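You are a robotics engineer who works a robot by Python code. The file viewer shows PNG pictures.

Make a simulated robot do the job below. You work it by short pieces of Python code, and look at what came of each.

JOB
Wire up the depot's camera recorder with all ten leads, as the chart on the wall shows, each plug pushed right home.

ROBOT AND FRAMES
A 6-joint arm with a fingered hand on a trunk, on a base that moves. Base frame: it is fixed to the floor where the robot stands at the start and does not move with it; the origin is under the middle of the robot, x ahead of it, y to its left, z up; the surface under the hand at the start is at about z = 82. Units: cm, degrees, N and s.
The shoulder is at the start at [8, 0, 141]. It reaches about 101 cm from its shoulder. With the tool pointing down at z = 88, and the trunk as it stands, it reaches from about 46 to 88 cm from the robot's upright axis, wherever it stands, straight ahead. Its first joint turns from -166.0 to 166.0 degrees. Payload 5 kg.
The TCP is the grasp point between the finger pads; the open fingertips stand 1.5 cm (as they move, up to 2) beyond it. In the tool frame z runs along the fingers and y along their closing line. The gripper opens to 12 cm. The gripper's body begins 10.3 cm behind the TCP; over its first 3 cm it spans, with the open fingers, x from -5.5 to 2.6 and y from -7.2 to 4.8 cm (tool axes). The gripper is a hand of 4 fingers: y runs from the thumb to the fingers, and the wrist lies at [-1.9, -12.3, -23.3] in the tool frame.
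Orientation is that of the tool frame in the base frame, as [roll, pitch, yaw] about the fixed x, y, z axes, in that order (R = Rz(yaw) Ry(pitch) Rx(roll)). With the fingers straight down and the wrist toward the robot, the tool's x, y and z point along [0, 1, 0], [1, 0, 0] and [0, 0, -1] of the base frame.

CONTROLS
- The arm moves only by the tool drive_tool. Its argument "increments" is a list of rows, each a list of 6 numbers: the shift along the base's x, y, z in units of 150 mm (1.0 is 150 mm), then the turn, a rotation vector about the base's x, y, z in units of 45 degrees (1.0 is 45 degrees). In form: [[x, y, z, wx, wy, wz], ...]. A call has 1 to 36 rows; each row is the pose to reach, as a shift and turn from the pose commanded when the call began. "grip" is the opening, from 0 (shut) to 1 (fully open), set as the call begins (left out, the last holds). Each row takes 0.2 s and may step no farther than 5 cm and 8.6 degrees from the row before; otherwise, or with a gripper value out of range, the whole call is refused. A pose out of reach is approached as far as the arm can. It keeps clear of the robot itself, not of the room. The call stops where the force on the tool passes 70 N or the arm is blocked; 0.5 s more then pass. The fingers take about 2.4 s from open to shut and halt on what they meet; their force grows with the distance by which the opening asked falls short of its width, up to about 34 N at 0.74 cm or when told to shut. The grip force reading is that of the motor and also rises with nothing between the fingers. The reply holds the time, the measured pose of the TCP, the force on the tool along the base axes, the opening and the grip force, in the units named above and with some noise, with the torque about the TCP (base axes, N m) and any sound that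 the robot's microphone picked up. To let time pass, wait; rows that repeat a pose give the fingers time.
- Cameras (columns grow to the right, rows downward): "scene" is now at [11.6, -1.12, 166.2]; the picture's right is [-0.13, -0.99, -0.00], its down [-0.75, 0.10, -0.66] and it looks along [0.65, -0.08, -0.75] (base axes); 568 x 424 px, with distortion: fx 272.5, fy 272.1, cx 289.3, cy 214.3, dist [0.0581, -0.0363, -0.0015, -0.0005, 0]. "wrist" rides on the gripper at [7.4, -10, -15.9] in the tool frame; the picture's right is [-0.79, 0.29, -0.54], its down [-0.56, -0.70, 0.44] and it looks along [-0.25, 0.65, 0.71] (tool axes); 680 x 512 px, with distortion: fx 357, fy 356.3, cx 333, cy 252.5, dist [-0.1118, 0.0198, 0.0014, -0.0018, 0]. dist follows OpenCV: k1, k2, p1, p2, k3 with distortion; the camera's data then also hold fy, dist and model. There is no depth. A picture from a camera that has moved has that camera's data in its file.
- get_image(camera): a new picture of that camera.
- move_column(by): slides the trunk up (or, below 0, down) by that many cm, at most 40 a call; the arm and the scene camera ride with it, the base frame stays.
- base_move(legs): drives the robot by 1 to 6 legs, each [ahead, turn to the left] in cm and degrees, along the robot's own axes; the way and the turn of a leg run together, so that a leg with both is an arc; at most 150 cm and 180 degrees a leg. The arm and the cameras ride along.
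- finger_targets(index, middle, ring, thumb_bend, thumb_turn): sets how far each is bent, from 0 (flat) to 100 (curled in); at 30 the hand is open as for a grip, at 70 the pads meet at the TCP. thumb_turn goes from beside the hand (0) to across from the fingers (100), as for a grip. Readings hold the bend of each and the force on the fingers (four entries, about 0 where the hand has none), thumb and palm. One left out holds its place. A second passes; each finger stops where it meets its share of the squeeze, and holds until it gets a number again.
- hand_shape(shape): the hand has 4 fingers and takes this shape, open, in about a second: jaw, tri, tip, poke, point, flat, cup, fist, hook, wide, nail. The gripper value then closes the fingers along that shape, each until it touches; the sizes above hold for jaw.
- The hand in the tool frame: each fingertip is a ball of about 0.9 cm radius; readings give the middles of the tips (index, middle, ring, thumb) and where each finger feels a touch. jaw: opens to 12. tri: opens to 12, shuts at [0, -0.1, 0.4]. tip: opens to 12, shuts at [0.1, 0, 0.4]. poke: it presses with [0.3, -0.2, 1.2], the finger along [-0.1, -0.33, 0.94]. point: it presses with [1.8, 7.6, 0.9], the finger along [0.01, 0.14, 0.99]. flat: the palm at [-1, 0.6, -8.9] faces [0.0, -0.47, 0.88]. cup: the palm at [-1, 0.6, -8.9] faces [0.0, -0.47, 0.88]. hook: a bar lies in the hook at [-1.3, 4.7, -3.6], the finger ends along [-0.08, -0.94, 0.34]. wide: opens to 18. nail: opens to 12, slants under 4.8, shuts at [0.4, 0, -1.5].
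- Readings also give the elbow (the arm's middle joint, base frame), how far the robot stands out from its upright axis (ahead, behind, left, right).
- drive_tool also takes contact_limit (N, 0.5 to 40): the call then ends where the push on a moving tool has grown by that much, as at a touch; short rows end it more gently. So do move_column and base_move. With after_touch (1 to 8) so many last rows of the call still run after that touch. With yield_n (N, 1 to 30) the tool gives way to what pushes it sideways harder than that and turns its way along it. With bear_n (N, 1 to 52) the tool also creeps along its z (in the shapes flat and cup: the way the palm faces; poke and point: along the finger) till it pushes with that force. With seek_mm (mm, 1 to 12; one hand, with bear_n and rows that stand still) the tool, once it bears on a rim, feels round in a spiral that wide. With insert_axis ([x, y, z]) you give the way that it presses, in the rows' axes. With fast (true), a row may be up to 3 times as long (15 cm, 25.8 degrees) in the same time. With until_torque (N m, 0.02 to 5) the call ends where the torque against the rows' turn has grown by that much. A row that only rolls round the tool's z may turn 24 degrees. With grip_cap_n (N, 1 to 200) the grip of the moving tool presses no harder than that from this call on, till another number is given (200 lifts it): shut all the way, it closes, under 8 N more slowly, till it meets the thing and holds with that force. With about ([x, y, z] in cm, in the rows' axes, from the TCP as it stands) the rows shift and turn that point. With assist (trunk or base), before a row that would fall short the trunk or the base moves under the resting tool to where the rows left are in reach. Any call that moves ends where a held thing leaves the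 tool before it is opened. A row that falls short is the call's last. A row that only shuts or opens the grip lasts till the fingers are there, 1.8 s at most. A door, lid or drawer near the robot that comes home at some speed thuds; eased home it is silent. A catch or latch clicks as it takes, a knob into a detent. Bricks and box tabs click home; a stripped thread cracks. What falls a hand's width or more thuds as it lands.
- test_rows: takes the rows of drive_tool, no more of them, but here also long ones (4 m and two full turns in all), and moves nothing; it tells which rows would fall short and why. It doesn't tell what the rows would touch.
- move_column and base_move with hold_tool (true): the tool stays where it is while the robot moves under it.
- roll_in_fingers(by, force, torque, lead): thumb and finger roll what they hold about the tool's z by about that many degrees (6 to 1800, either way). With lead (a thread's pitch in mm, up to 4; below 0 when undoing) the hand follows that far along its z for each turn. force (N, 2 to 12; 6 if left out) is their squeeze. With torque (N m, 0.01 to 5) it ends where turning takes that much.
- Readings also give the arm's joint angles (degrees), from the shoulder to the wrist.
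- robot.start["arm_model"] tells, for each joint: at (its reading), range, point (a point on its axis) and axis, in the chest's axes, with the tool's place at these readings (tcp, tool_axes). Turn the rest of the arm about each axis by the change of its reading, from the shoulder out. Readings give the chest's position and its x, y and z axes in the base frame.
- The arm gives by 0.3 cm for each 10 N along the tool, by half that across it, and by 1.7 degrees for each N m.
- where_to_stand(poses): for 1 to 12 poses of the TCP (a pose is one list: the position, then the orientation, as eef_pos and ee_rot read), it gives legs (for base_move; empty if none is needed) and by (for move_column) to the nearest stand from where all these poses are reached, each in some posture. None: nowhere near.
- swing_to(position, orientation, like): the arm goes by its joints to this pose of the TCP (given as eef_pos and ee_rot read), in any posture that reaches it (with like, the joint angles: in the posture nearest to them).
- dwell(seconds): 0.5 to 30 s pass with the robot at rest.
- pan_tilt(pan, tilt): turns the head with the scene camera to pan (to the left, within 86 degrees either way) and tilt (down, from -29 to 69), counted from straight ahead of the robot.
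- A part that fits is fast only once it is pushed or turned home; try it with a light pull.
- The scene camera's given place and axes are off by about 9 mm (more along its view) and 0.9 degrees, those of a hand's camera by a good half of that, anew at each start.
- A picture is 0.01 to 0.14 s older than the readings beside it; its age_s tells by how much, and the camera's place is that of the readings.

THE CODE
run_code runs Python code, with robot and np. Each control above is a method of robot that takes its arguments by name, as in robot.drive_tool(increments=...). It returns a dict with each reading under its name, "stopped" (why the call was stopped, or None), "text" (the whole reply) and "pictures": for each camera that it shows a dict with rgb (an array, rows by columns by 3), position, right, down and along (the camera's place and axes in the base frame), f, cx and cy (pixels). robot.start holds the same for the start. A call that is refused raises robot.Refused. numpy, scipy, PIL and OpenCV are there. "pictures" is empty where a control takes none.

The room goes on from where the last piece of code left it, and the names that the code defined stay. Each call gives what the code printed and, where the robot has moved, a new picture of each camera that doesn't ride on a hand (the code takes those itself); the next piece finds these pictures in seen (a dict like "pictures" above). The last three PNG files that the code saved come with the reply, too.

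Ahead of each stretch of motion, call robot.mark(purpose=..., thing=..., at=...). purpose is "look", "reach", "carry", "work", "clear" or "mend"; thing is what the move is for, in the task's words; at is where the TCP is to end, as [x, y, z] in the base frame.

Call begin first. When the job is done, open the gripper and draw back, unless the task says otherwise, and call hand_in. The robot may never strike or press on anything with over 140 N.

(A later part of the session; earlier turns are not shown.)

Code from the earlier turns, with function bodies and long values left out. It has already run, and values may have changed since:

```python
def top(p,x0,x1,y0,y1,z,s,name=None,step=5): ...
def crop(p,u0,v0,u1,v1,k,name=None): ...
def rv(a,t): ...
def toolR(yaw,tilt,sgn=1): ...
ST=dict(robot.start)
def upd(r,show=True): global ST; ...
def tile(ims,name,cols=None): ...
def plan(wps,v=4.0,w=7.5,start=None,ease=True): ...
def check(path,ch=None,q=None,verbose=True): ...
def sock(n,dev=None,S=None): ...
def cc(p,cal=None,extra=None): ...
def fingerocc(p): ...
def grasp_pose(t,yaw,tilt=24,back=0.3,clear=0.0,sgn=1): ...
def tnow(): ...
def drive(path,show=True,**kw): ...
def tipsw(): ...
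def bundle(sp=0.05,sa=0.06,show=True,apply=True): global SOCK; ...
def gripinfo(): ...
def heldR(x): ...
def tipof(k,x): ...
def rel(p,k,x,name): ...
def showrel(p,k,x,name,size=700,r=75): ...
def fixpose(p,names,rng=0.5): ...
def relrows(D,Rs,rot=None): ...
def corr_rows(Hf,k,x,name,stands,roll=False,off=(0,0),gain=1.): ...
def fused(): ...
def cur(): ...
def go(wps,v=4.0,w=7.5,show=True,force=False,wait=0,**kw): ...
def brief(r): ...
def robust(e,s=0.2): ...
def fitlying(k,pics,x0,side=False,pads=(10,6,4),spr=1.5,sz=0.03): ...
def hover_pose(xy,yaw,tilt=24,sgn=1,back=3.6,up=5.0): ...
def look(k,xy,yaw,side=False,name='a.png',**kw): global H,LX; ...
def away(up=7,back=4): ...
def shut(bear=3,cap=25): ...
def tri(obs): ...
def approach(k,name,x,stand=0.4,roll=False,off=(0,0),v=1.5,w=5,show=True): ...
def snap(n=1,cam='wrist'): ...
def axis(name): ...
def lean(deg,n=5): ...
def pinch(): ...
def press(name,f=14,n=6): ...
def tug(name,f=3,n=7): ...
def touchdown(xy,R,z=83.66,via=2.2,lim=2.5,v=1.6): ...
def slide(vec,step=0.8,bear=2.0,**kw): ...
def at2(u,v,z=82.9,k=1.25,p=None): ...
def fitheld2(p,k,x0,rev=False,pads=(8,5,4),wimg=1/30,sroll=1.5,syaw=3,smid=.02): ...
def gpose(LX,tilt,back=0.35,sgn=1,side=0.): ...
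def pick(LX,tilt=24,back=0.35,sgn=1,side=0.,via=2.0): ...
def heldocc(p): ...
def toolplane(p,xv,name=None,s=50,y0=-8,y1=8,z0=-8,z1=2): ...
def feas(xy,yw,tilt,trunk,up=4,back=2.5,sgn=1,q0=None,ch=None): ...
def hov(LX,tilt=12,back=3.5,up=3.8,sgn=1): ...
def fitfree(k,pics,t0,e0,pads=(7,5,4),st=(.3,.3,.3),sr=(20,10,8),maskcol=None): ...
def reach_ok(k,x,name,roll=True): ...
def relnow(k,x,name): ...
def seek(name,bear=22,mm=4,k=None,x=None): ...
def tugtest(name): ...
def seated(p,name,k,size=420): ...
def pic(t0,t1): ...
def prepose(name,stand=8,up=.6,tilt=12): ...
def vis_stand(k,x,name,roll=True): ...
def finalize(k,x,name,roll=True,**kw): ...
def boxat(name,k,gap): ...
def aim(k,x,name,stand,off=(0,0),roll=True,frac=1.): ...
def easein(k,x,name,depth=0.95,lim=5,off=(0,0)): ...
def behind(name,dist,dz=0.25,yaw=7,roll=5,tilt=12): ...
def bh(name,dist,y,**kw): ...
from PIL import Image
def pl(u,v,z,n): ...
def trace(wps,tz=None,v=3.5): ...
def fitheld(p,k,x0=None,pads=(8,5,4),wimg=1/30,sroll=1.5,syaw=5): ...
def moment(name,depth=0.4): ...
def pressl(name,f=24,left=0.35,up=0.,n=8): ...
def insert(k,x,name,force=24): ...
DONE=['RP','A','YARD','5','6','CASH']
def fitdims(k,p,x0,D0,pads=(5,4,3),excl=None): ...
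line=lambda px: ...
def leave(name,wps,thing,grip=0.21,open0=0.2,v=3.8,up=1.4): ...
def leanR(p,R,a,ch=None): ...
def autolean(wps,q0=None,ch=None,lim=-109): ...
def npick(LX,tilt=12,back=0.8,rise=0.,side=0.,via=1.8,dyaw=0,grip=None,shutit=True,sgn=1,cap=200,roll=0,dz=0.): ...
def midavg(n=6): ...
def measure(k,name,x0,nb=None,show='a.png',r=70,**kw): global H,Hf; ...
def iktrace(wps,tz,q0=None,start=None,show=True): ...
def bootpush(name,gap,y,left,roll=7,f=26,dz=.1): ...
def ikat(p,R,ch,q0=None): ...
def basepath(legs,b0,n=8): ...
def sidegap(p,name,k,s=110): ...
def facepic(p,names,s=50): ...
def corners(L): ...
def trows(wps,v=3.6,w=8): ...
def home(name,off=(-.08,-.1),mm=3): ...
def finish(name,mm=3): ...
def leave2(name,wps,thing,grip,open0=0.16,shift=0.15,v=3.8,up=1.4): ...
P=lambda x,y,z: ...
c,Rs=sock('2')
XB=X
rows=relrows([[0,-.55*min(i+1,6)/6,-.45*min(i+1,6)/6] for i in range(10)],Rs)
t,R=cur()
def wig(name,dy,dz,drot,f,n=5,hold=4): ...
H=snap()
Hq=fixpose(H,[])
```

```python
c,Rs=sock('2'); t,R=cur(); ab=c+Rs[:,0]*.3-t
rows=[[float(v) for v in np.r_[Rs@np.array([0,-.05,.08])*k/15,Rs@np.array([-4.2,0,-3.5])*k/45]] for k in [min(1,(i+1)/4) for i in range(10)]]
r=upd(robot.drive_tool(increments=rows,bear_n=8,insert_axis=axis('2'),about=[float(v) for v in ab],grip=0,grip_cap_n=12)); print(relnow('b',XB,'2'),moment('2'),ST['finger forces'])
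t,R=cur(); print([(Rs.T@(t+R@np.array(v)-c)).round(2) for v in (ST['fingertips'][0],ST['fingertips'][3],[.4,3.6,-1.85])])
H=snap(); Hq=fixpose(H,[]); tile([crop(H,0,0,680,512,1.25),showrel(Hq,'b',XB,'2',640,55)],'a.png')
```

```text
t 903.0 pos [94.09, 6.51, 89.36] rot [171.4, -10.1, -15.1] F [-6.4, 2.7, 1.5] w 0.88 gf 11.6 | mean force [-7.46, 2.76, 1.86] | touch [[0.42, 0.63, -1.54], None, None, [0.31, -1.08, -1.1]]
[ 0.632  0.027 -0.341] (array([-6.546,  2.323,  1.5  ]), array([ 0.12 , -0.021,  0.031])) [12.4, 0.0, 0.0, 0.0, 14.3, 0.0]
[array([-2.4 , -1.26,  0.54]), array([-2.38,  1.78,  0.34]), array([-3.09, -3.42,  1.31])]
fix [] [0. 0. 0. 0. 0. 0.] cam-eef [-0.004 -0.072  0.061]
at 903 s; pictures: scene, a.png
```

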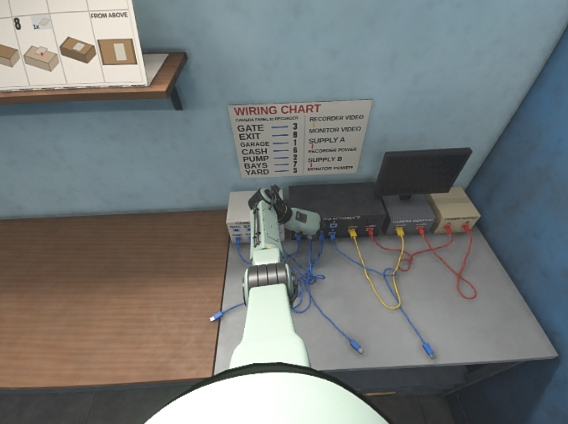

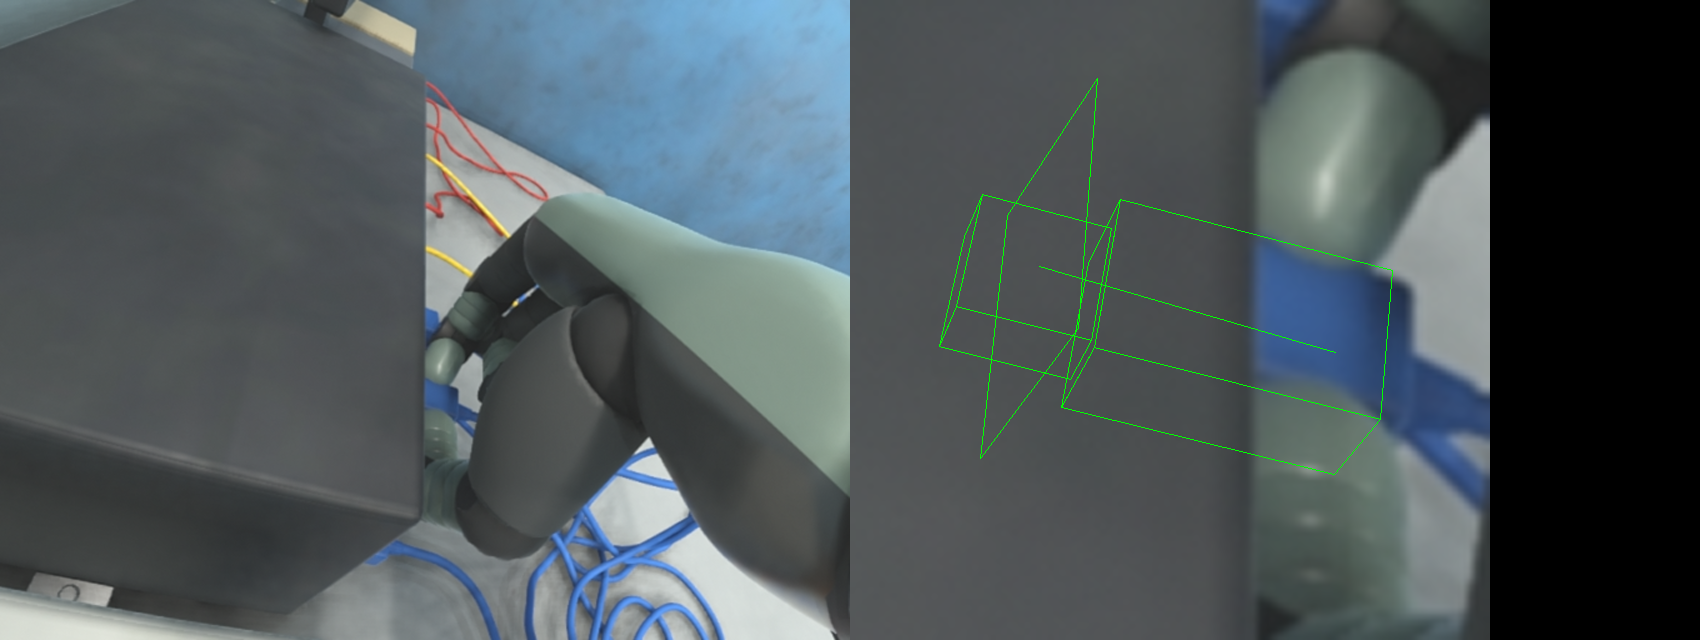

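```python
c,Rs=sock('2'); t,R=cur(); ab=c+Rs[:,0]*.3-t
rows=[[float(v) for v in np.r_[Rs@np.array([0,.03,.14])*k/15,Rs@np.array([1.2,0,0])*k/45]] for k in [min(1,(i+1)/3) for i in range(11)]]
r=upd(robot.drive_tool(increments=rows,bear_n=21,insert_axis=axis('2'),about=[float(v) for v in ab],grip=0,grip_cap_n=26)); print(relnow('b',XB,'2'),moment('2'),ST['finger forces'])
t,R=cur(); print([(Rs.T@(t+R@np.array(v)-c)).round(2) for v in (ST['fingertips'][0],ST['fingertips'][3],[.4,3.6,-1.85])])
H=snap(); Hq=fixpose(H,[]); tile([crop(H,0,0,680,512,1.25),showrel(Hq,'b',XB,'2',640,55)],'a.png')
```

```text
t 905.4 pos [94.6, 6.48, 89.43] rot [172.2, -9.7, -15.6] F [-19.9, 6.3, 1.6] w 0.76 gf 25.9 | mean force [-18.25, 5.26, 1.59] | touch [[0.44, 0.58, -1.16], None, None, [0.12, -0.96, -1.02]]
[ 1.187 -0.083 -0.353] (array([-20.233,   5.133,   1.6  ]), array([-0.022, -0.027, -0.203])) [26.9, 0.1, 0.1, 0.1, 23.0, 0.1]
[array([-1.69, -1.28,  0.54]), array([-2.01,  1.68,  0.3 ]), array([-2.55, -3.52,  1.26])]
moving? same 2
fix [] [0. 0. 0. 0. 0. 0.] cam-eef [ 0.068 -0.234 -0.09 ]
at 905 s; pictures: scene, a.png
```

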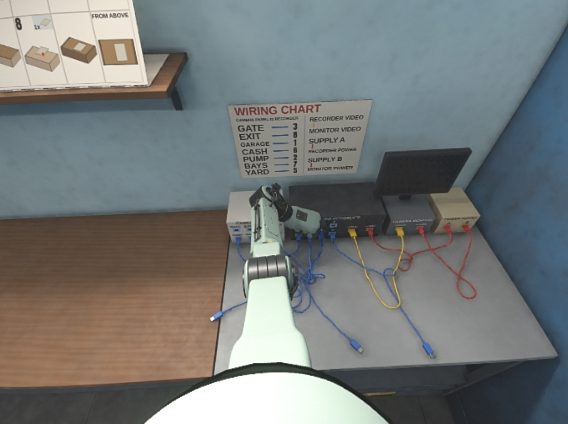

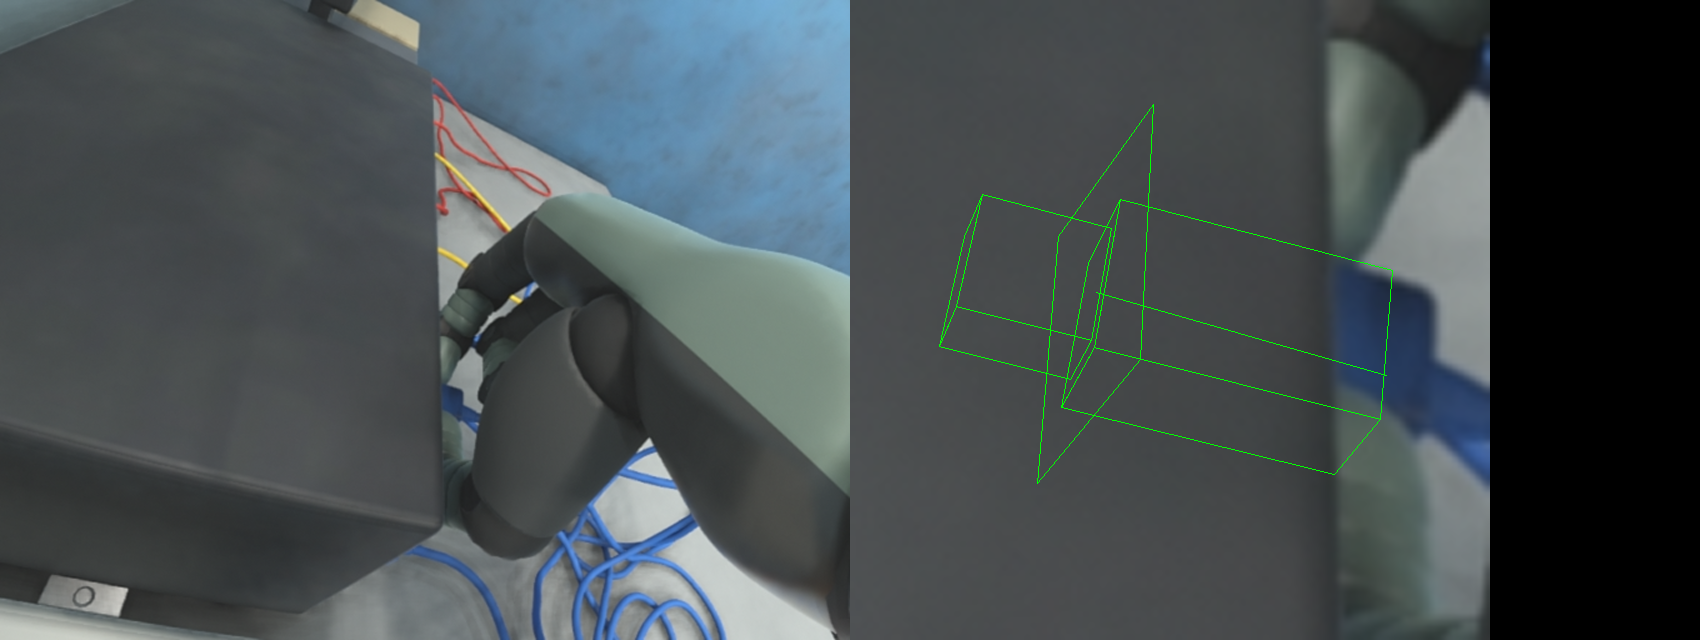

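```python
rows=relrows([[0,.25*min(i+1,4)/4,0] for i in range(9)],Rs)
r=upd(robot.drive_tool(increments=rows,bear_n=25,insert_axis=axis('2'),grip=0,grip_cap_n=200)); print(relnow('b',XB,'2'),moment('2'),ST['finger forces'])
t,R=cur(); print([(Rs.T@(t+R@np.array(v)-c)).round(2) for v in (ST['fingertips'][0],ST['fingertips'][3],[.4,3.6,-1.85])])
H=snap(); Hq=fixpose(H,[]); tile([crop(H,0,0,680,512,1.25),showrel(Hq,'b',XB,'2',640,55)],'a.png')
```

```text
t 907.5 pos [95.11, 6.4, 89.35] rot [171.9, -9.6, -15.7] F [-24.9, 2.1, 3.3] w 0.56 gf 34.0 | mean force [-23.15, 1.92, 3.04] | touch [[0.15, 0.75, -0.95], None, None, [-0.12, -0.98, -0.91]] | heard snap
[ 1.734 -0.054 -0.374] (array([-24.98 ,   0.649,   3.3  ]), array([-0.064,  0.029, -0.065])) [40.5, 0.1, 0.0, 0.1, 29.7, 0.0]
[array([-1.26, -1.34,  0.47]), array([-1.48,  1.62,  0.2 ]), array([-2.01, -3.49,  1.26])]
fix [] [0. 0. 0. 0. 0. 0.] cam-eef [ 0.14  -0.078  0.042]
at 907 s; pictures: scene, a.png
```

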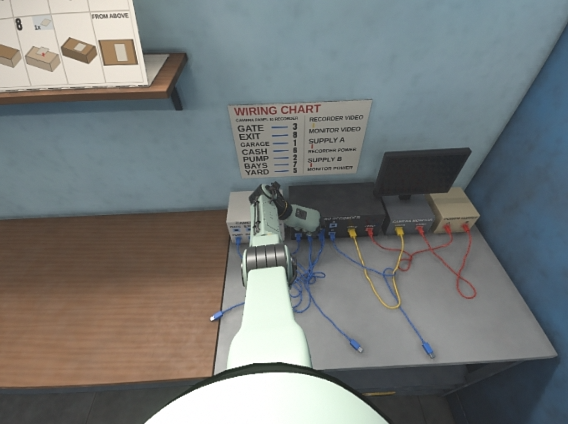

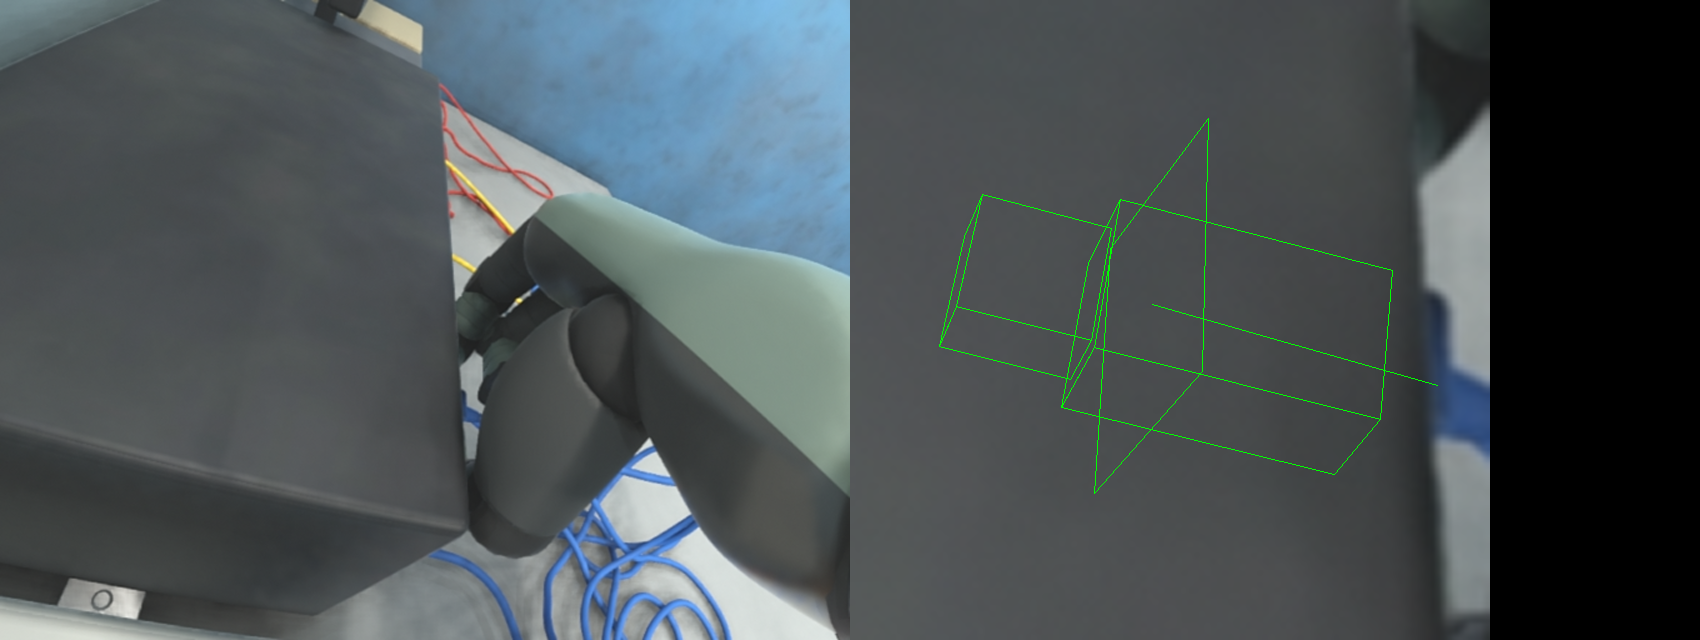

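```python
DRES=[0,0,0]
robot.mark(purpose='work',thing='light pull on the plug in socket 2',at=[float(v) for v in cur()[0]])
ok=tugtest('2'); print(ok)
if ok:
    DONE.append('2')
    t,R=cur(); p1,R1=bh('2',8,.5,dz=3.5,yaw=6,roll=0)
    robot.mark(purpose='clear',thing='plug in socket 2',at=[float(v) for v in p1])
    upd(robot.drive_tool(increments=relrows([[0,.05,.08],[0,.15,.25]],Rs),grip=0.15))
    go([(t+Rs@[-.6,.15,1.3],R),(p1,R1)],v=2.2,show=False)
    H=snap(4); Hf=fixpose(H,['1','4']); I=[seated(Hf,n,'b',420) for n in ('2','3')]; tile([crop(H,0,0,680,512,1.25)]+I,'a.png')
```

```text
t 909.8 pos [94.99, 6.55, 89.43] rot [172.3, -9.6, -15.4] F [4.1, -1.4, -1.3] w 0.54 gf 34.2 | mean force [1.04, -1.69, -1.04] | touch [[0.11, 0.53, -1.06], None, None, [-0.23, -0.89, -1.01]]
tug: moved -0.19 force 4.2
True
t 911.9 pos [94.74, 6.83, 89.57] rot [172.3, -9.6, -15.4] F [0.0, -0.4, 0.1] w 2.04 gf 0.0
fix [] [0. 0. 0. 0. 0. 0.] cam-eef [-0.103 -0.176  0.062]
2 gap 0.16 [ 0.049 -0.038 -1.52  -2.842 -2.147]
3 gap 0.44 [ 0.008 -0.009 -0.574  0.407 -1.137]
at 914 s; pictures: scene
```

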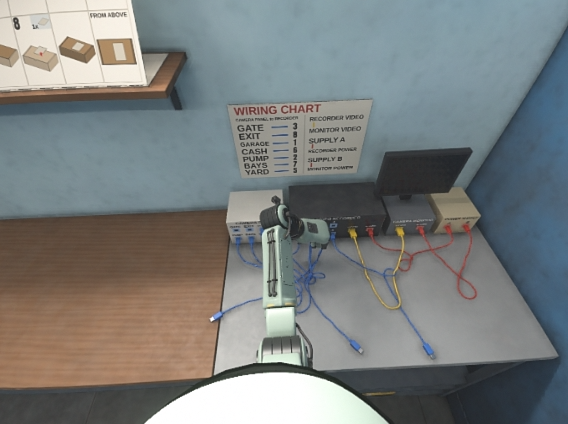

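```python
O=Image.new('RGB',(1300,1200)); O.paste(crop(H,130,130,390,370,3.2),(0,0)); O.paste(I[0],(850,0)); O.paste(I[1],(850,425)); O.save('a.png')
tile([sidegap(Hf,n,'b') for n in ('2','3','8')],'b.png')
```

```text
at 914 s; pictures: a.png, b.png
```

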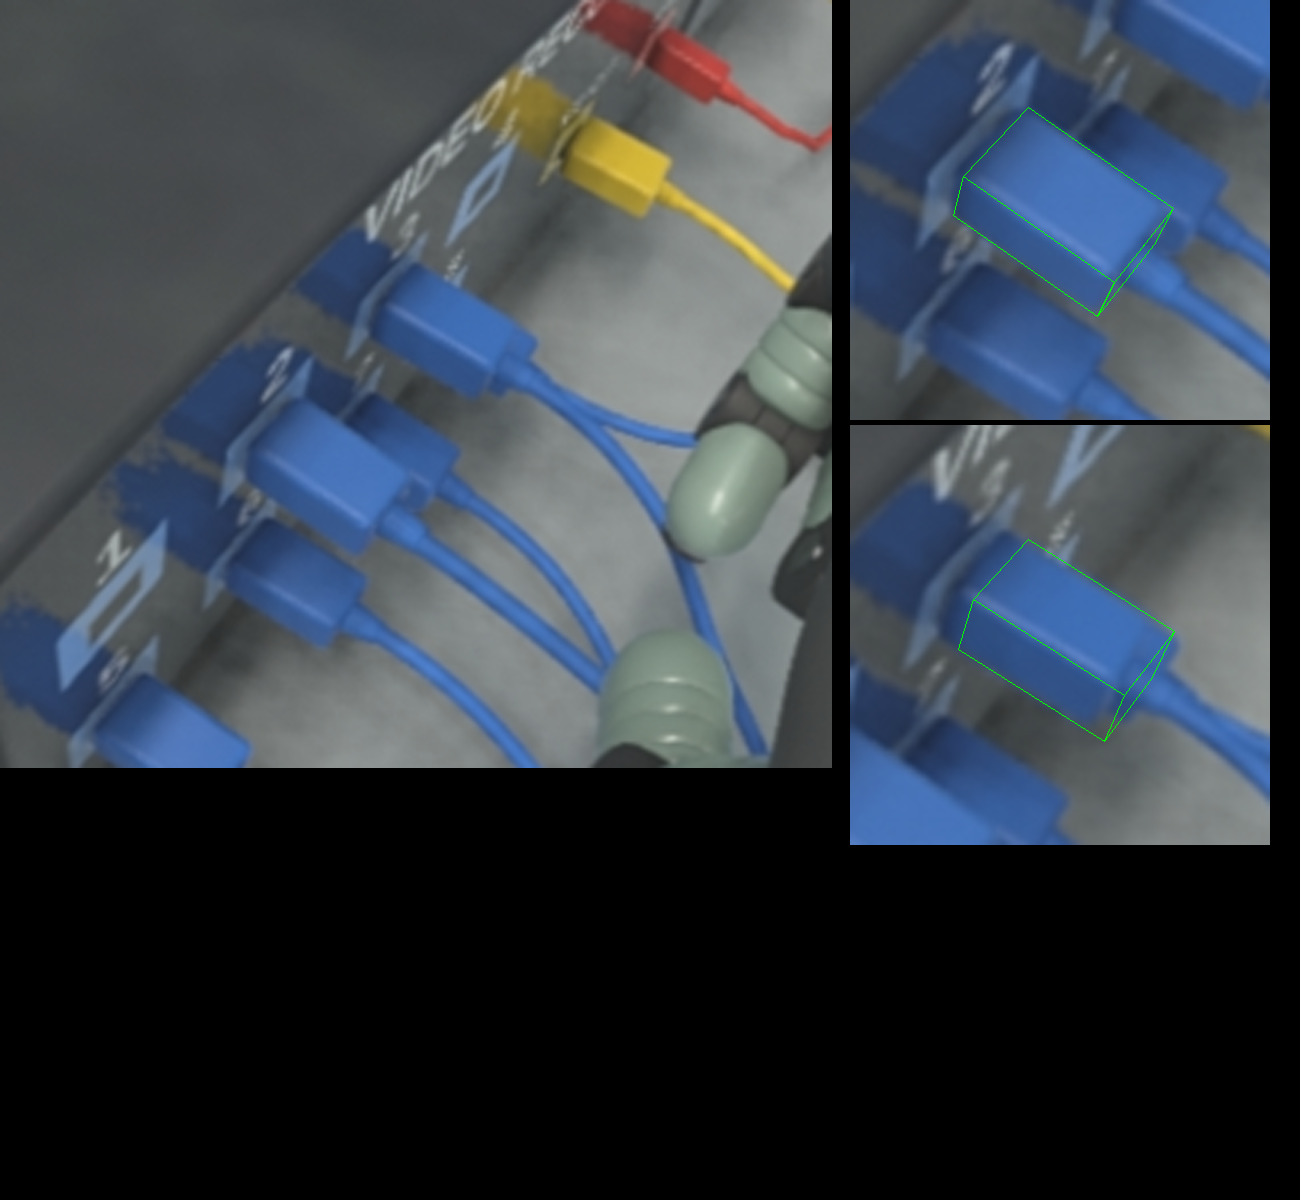

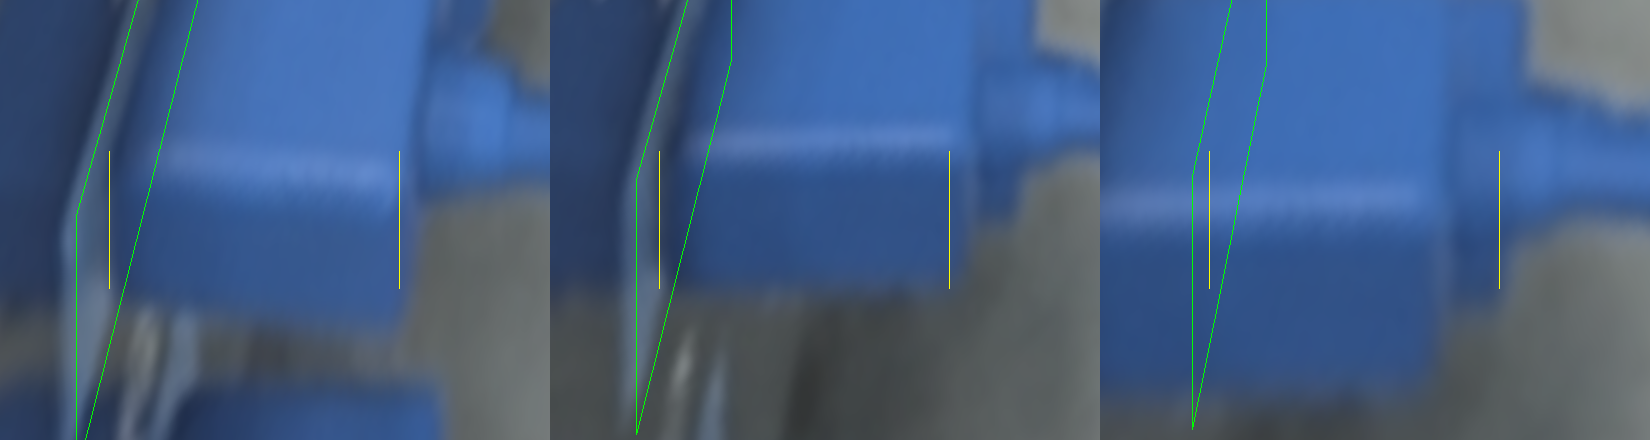

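```python
S=snap(10,'scene'); Ls,_,c_=fitlying('b',[S],[56,-1,215],pads=(4,3)); print(Ls,c_)
L0=[56,-.9,214]; hp,hR=hov(L0,12,back=3.3,up=2.9)
robot.mark(purpose='reach',thing='blue lead GARAGE-1, second plug',at=[float(v) for v in hp])
upd(robot.move_column(by=10.2))
wa=[([75,3,99],toolR(50,12)),([65,-3,90.5],toolR(120,12))]; wb=[([61,-3,85.8],toolR(170,12)),(hp,hR)]
print(check(plan(wa+wb,4,8)))
if trows(wa,4,8):
    go(wa,v=4,w=8,grip=0.2,show=False)
    H=snap(); HT=fixpose(H,[]); top(cc(HT),58,92,-8,32,82.8,30,'b.png',step=50)
    if trows(wb,4,8):
        go(wb,v=4,w=8); LX=look('b',L0[:2],L0[2],spr=5,sz=.1)
```

```text
[ 55.823  -0.901 215.39   -0.     -0.082   0.044] 1.5528611973514879
t 915.4 pos [88.34, 7.37, 102.46] rot [-180.0, -11.8, 2.6] F [0.1, 0.5, 0.0] w 1.99 gf 0.1
check: n 28 err 0.01 elbow zmin 116.2 jump 13 qmin [   4.   -3.   48.  -34. -113. -152.] qmax [ 53.  25. 110.  39. -68.  79.] end [  33.   21.   55.    5. -113. -152.]
(np.float64(0.0050564876884281055), np.float64(116.15061324604261), np.float64(13.433049846423483), array([  33.253,   20.595,   54.528,    5.357, -113.404, -152.243]))
16 every row is in reach

moving? same 2
fix [] [0. 0. 0. 0. 0. 0.] cam-eef [-0.058  0.127 -0.076]
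13 every row is in reach

check: n 13 err 0.00 elbow zmin 117.8 jump 8 qmin [  33.   13.   48.    5. -113. -152.] qmax [ 53.  25.  76.  38. -96. -81.] end [  33.   21.   55.    5. -113. -152.]
t 922.2 pos [59.19, 1.06, 84.34] rot [-180.0, -12.2, -146.0] F [-0.7, 0.9, -0.6] w 2.38 gf 0.1
fix [] [0. 0. 0. 0. 0. 0.] cam-eef [-0.275 -0.021 -0.071]
lying [ 56.133  -0.96  215.877  -0.015   1.821  -0.383] rms 1.8
at 922 s; pictures: scene, b.png, a.png
```

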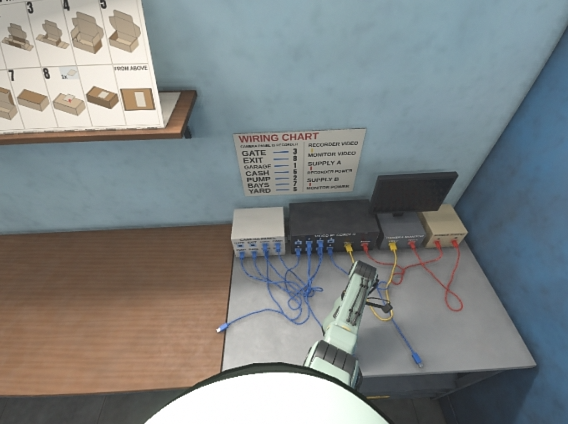

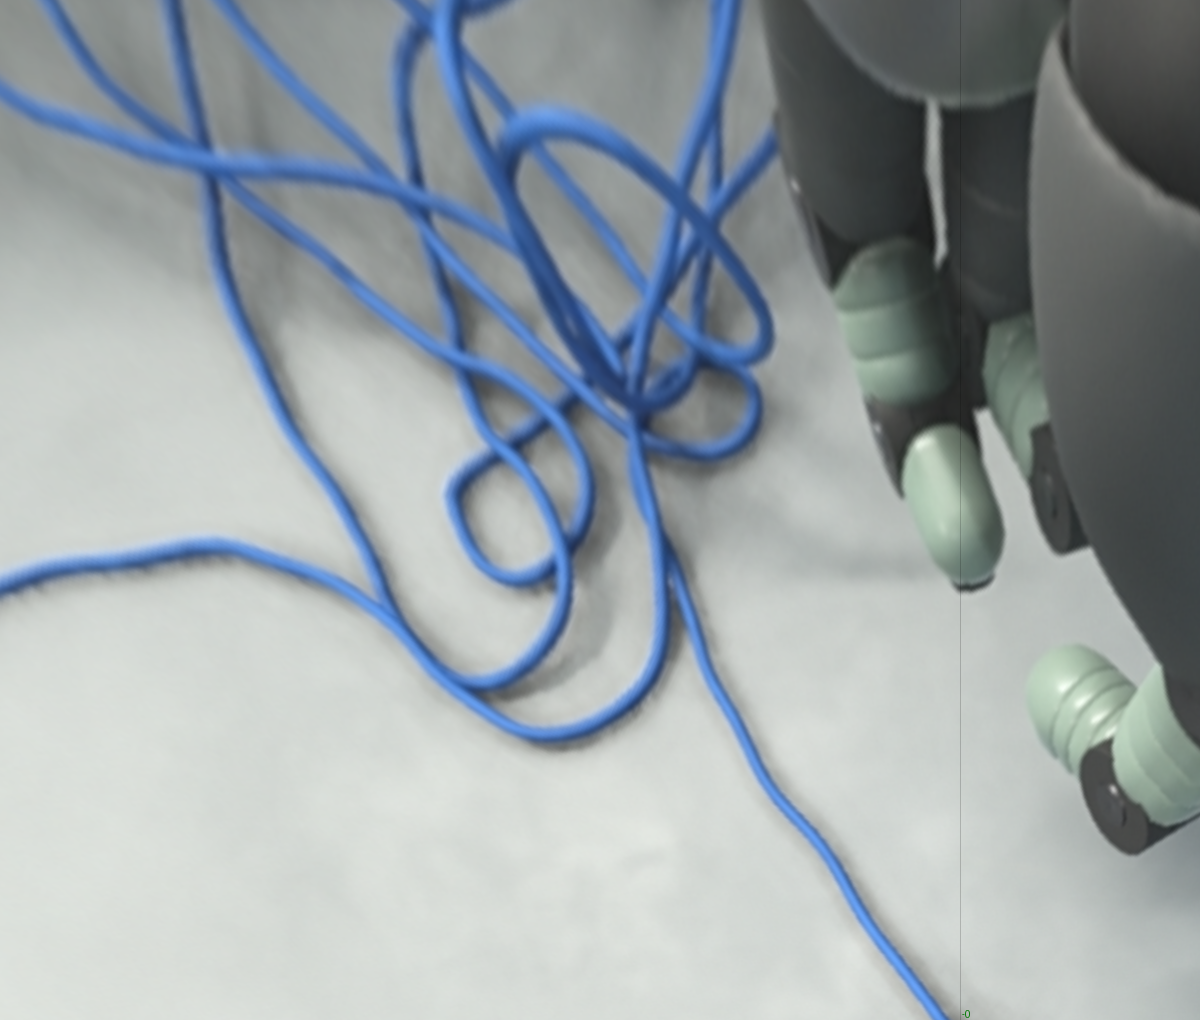

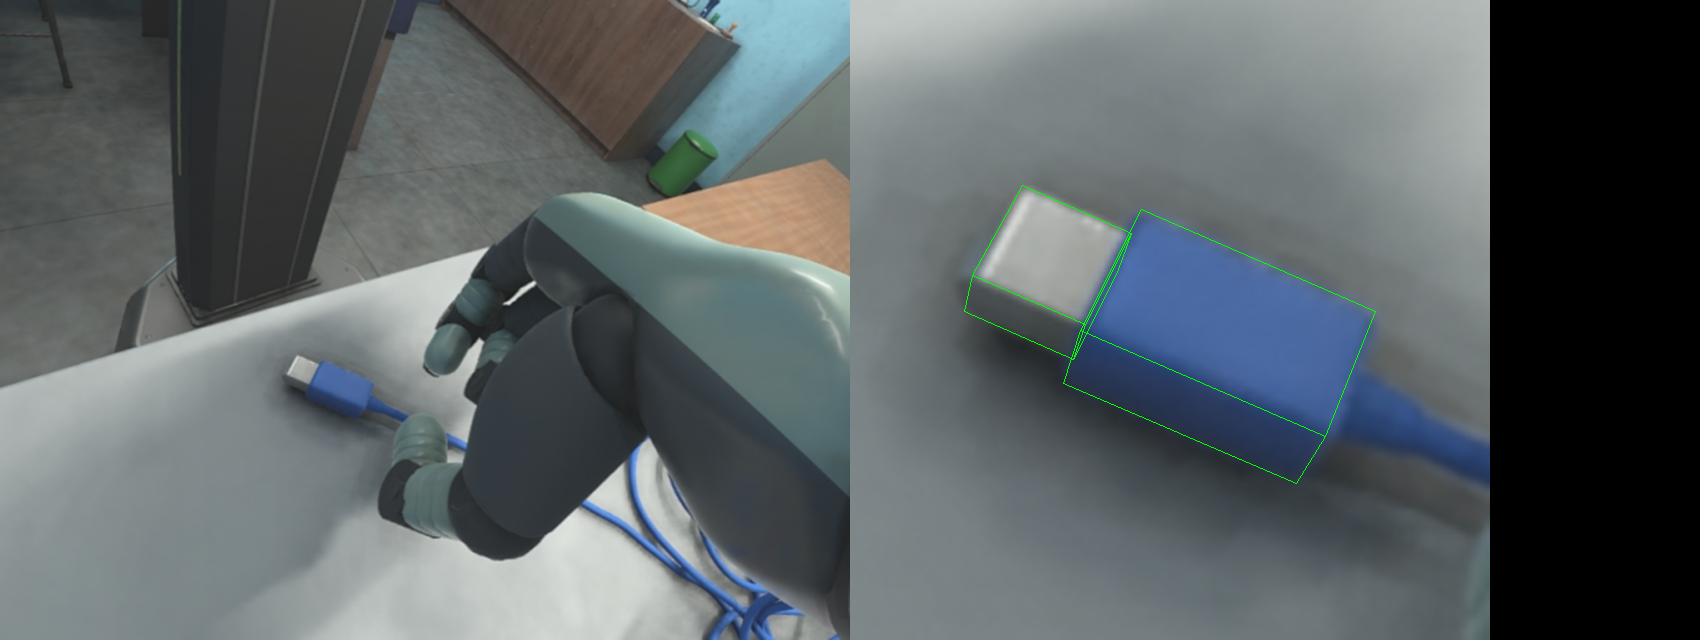

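```python
gp,gR=gpose(LX[:3],14,.72); assert trows([(gp+[0,0,1.5],gR),(gp,gR)],2)
ok=npick(LX,14,back=0.72,via=1.5)
if ok and .7<ST['width']<1.2:
    t,R=cur(); c,Rs=sock('1'); pR=rv(Rs[:,0],np.radians(-5))@toolR(-5,11); pp=c-7.8*Rs[:,0]+[0,.2,1.0]-pR@[.37,0,-1.53]
    w1=[(t+[0.2,-.3,1.6],toolR(214,13)),([59,-4.5,85.8],toolR(185,12)),([64.5,-5.5,92.5],toolR(130,12)),([71,-1,99],toolR(75,12))]
    w2=[([78,7,103],toolR(25,14)),(pp+[-1.5,0,10],pR)]
    robot.mark(purpose='carry',thing='blue lead GARAGE-1, second plug, to socket 1',at=[float(v) for v in pp])
    if trows(w1,3.2):
        go(w1,v=3.2,w=8,show=False); brief(ST)
        if trows(w2,3.2):
            go(w2,v=3.2,w=8); upd(robot.move_column(by=-10))
            XB=measure('b','1',[1.05,-.1,-1.1,-13,1,0],nb=['1','4'],syaw=10); facepic(Hf,['1'],80).save('b.png')
```

```text
4 every row is in reach

t 925.8 pos [56.94, -0.59, 81.39] rot [-179.9, -14.0, -143.9] F [0.0, 0.4, 2.5] w 2.47 gf 0.1 | touch [None, None, None, [-0.22, -1.37, -0.59]] | STOP stopped in row 10: the force on the tool changed by as much as was asked; the commanded po
off [ 0.161 -0.11   0.08 ]
t 928.1 pos [56.79, -0.57, 81.44] rot [-180.0, -14.0, -143.9] F [-0.1, 0.1, 3.0] w 0.93 gf 34.1 | mean force [-0.35, 0.15, 3.3] | touch [[-0.02, 0.68, -0.93], None, None, [-0.07, -0.92, -1.1]]
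[0.5, 1.28, -1.38] [0.28, -1.67, -1.76]
plug centre expected in tool [ 0.928  0.074 -1.089]
19 every row is in reach

t 932.2 pos [71.17, -1.0, 98.87] rot [-179.9, -11.9, 75.1] F [-0.2, 0.0, -0.9] w 0.91 gf 34.4 | touch [[0.07, 0.61, -0.93], None, None, [-0.06, -0.84, -1.12]]
12 every row is in reach

check: n 12 err 0.00 elbow zmin 116.1 jump 12 qmin [ -4.  -4.  77. -43. -95. -18.] qmax [ 42.  22. 116.  23. -73.  98.] end [ -4.  22.  77. -43. -95.  98.]
t 935.1 pos [87.4, 11.42, 100.16] rot [174.6, -11.2, -4.1] F [0.0, 0.0, -1.1] w 0.83 gf 33.9 | touch [[0.16, 0.59, -1.0], None, None, [0.19, -0.98, -1.11]]
t 936.8 pos [87.43, 11.53, 89.92] rot [174.7, -11.2, -4.0] F [0.4, -0.2, -0.5] w 0.82 gf 33.7 | touch [[0.2, 0.56, -1.01], None, None, [0.2, -1.08, -1.09]]
fix [] [0. 0. 0. 0. 0. 0.] cam-eef [-0.146  0.002  0.211]
mid [ 0.08 -0.17 -1.04] held [  1.213  -0.179  -1.067 -10.108   0.146  -0.208] dims [2.64 1.55 1.25 1.22] rms 3.9 | tip rel [-5.885  0.253  0.857] ang [-5.396 -1.117 -1.458]
at 937 s; pictures: scene, a.png, b.png
```

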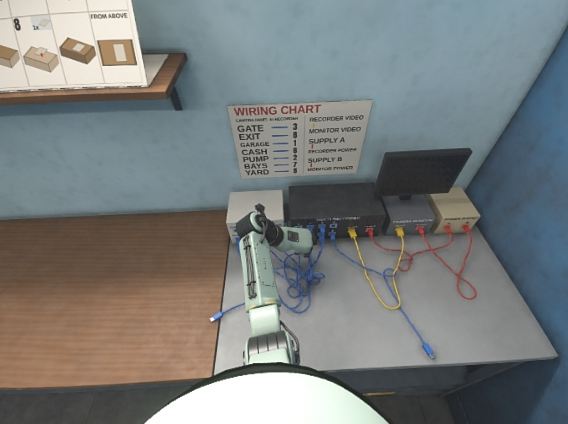

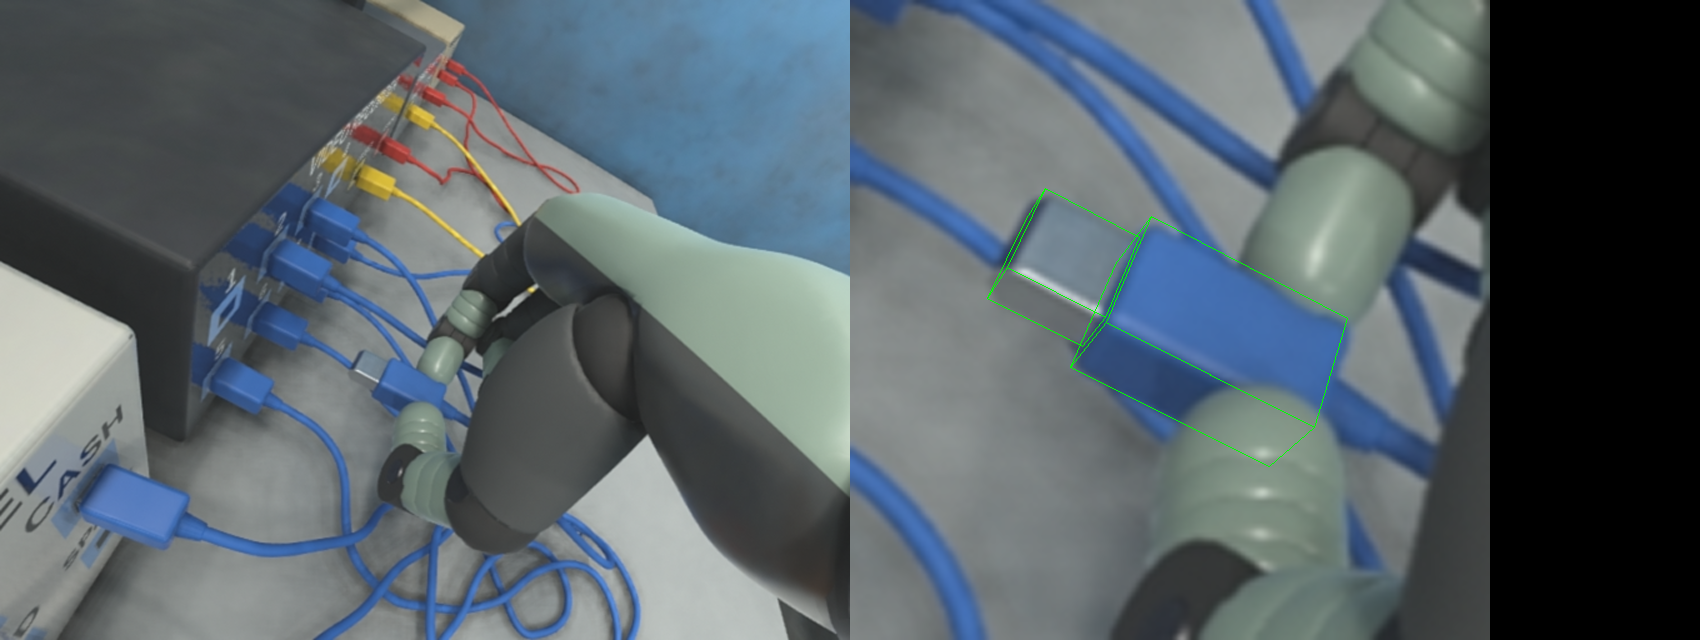

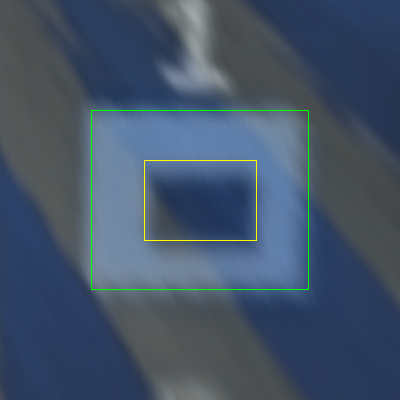

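```python
DRES=[-6,6,-3]
assert reach_ok('b',XB,'1')
robot.mark(purpose='work',thing='blue lead plug into socket 1',at=[float(v) for v in aim('b',XB,'1',-1.22)[0]])
approach('b','1',XB,1.4,roll=True,off=(-.03,-.03),v=1.3)
XB=measure('b','1',XB[:6],nb=['1'],syaw=10,show='b.png',r=60)
d=easein('b',XB,'1',off=(-.05,-.05),lim=4); print(ST['finger forces'],ST['fingertips'],moment('1'))
H=snap(); Hq=fixpose(H,[]); tile([crop(H,0,0,680,512,1.25),showrel(Hq,'b',XB,'1',640,55)],'a.png')
```

```text
deep reach [ -3.  42.  43. -43. -89. 103.] 0.00
t 938.3 pos [91.64, 11.07, 89.53] rot [174.2, -3.9, -5.6] F [0.2, -0.1, -0.1] w 0.82 gf 33.7 | touch [[0.19, 0.58, -0.98], None, None, [0.14, -0.99, -1.07]]
moving? same 1
fix [] [0. 0. 0. 0. 0. 0.] cam-eef [0.235 0.027 0.011]
mid [ 0.1  -0.18 -1.03] held [  1.193  -0.157  -0.969 -12.149  -1.068  -0.03 ] dims [2.63 1.53 1.23 1.22] rms 4.0 | tip rel [-1.355 -0.139 -0.274] ang [-5.977  8.077 -4.715]
t 940.8 pos [93.4, 11.05, 89.73] rot [174.2, -6.2, -4.0] F [-1.5, -0.6, 0.2] w 0.83 gf 33.6 | touch [[0.07, 0.59, -0.89], None, None, [0.08, -1.03, -1.07]] | STOP stopped in row 9: the force on the tool changed by as much as was asked; the commanded pos
now [ 0.271  0.006 -0.015] [-0.02, -0.03, -0.01]
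[29.7, 0.0, 0.0, 0.0, 29.7, 0.0] [[0.61, 1.37, -1.4], [-1.06, -0.34, -6.92], [-3.19, -0.48, -7.83], [0.3, -1.67, -1.57]] (array([-1.463, -0.686,  0.2  ]), array([-0.024, -0.012,  0.014]))
moving? same 1
fix [] [0. 0. 0. 0. 0. 0.] cam-eef [ 0.027 -0.052 -0.158]
at 941 s; pictures: scene, b.png, a.png
```

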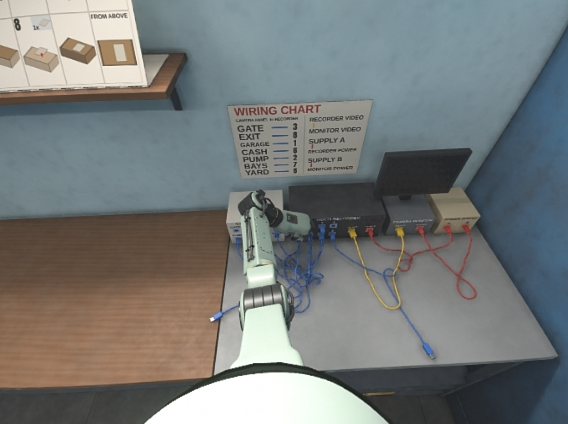

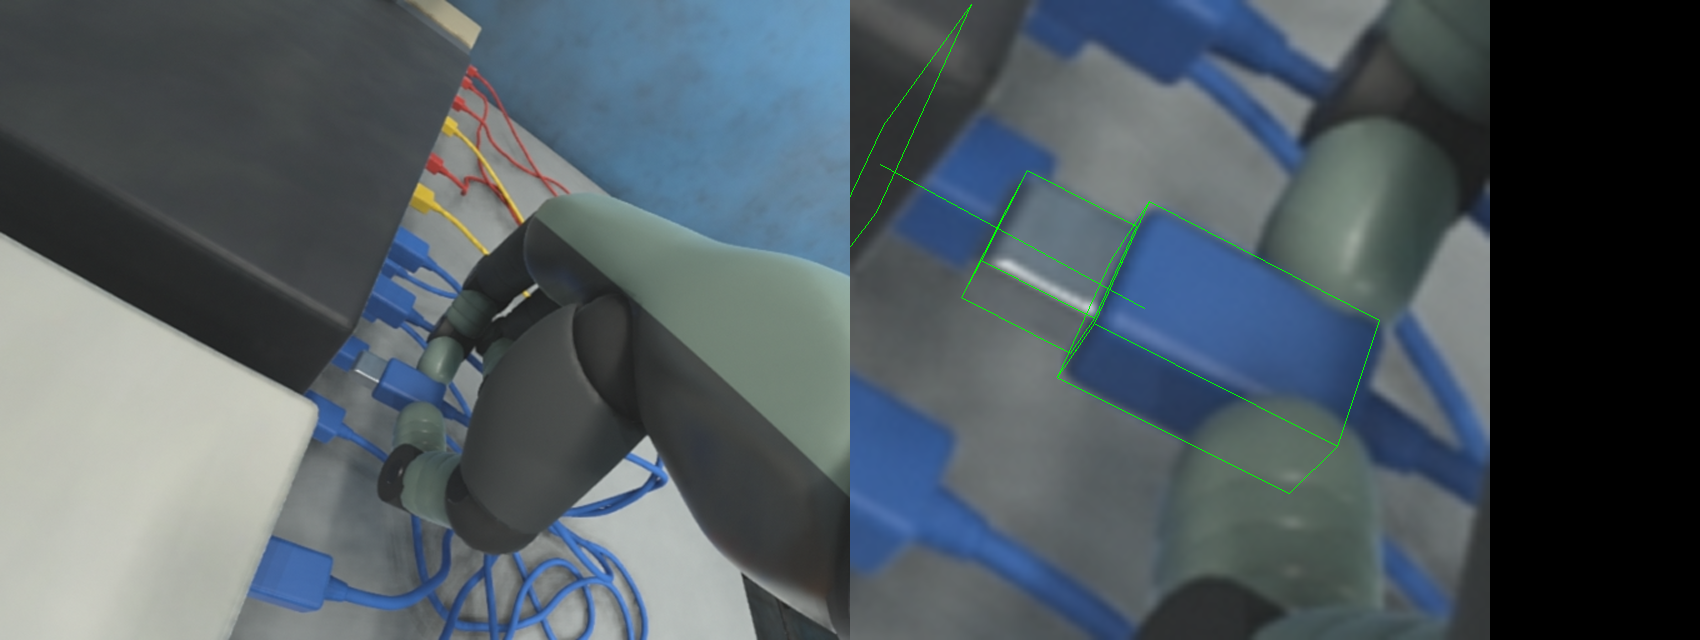

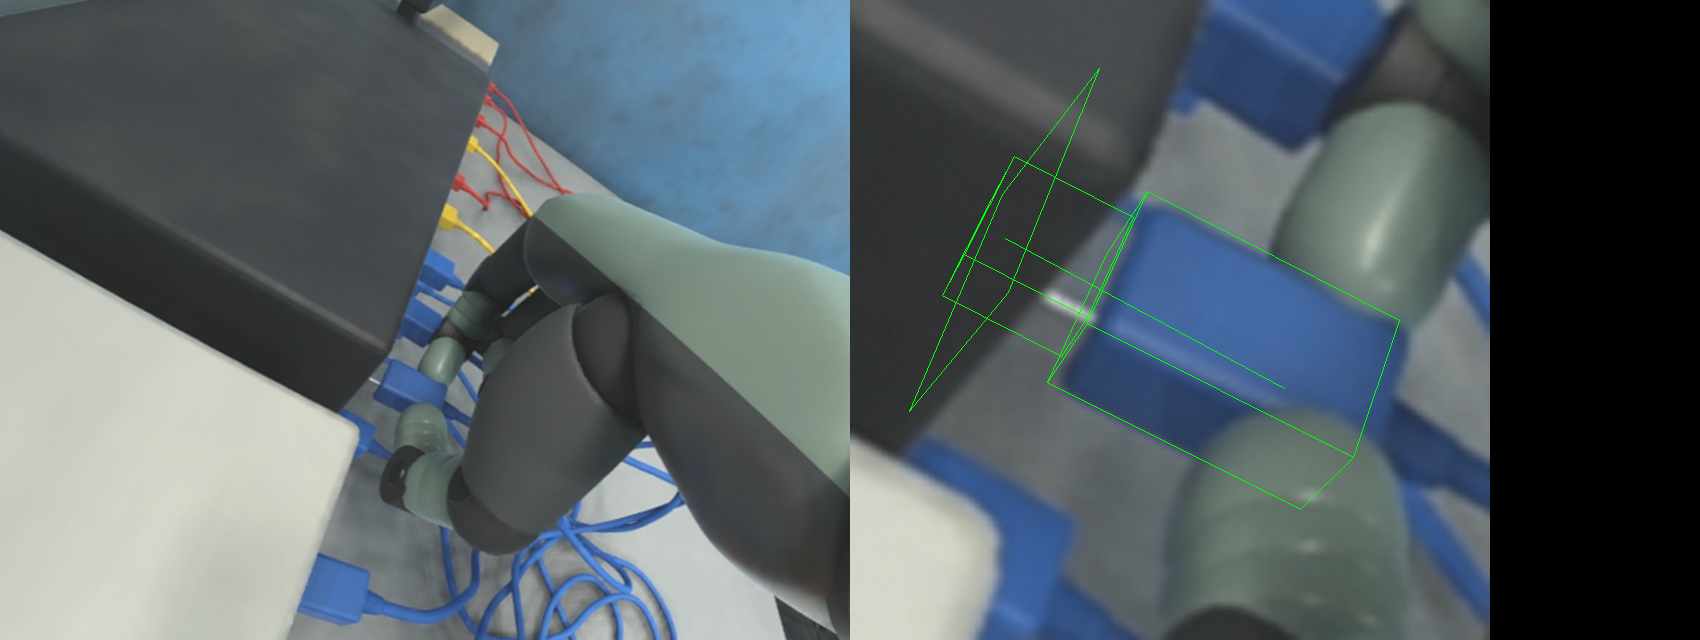

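```python
c,Rs=sock('1')
r=wig('1',0,-.15,[0,-1.5,0],17,n=4,hold=4)
H=snap(); Hq=fixpose(H,[]); tile([crop(H,0,0,680,512,1.25),showrel(Hq,'b',XB,'1',640,55)],'a.png')
```

```text
t 942.7 pos [93.72, 10.79, 89.51] rot [173.8, -7.4, -4.1] F [-14.6, -0.2, 4.1] w 0.83 gf 34.3 | mean force [-14.93, 0.82, 3.45] | touch [[0.19, 0.57, -0.98], None, None, [-0.22, -1.06, -1.0]]
[ 0.567 -0.233 -0.112] (array([-14.564,  -1.048,   4.1  ]), array([-0.022,  0.076, -0.153])) [35.9, 0.0, 0.1, 0.0, 29.5, 0.0] [0.61, 1.37, -1.4] [0.21, -1.74, -1.54]
[array([-2.63, -1.56,  0.6 ]), array([-2.96,  1.56,  0.36]), array([-2.96, -3.72,  1.26])]
fix [] [0. 0. 0. 0. 0. 0.] cam-eef [-0.011 -0.041 -0.067]
at 943 s; pictures: scene, a.png
```

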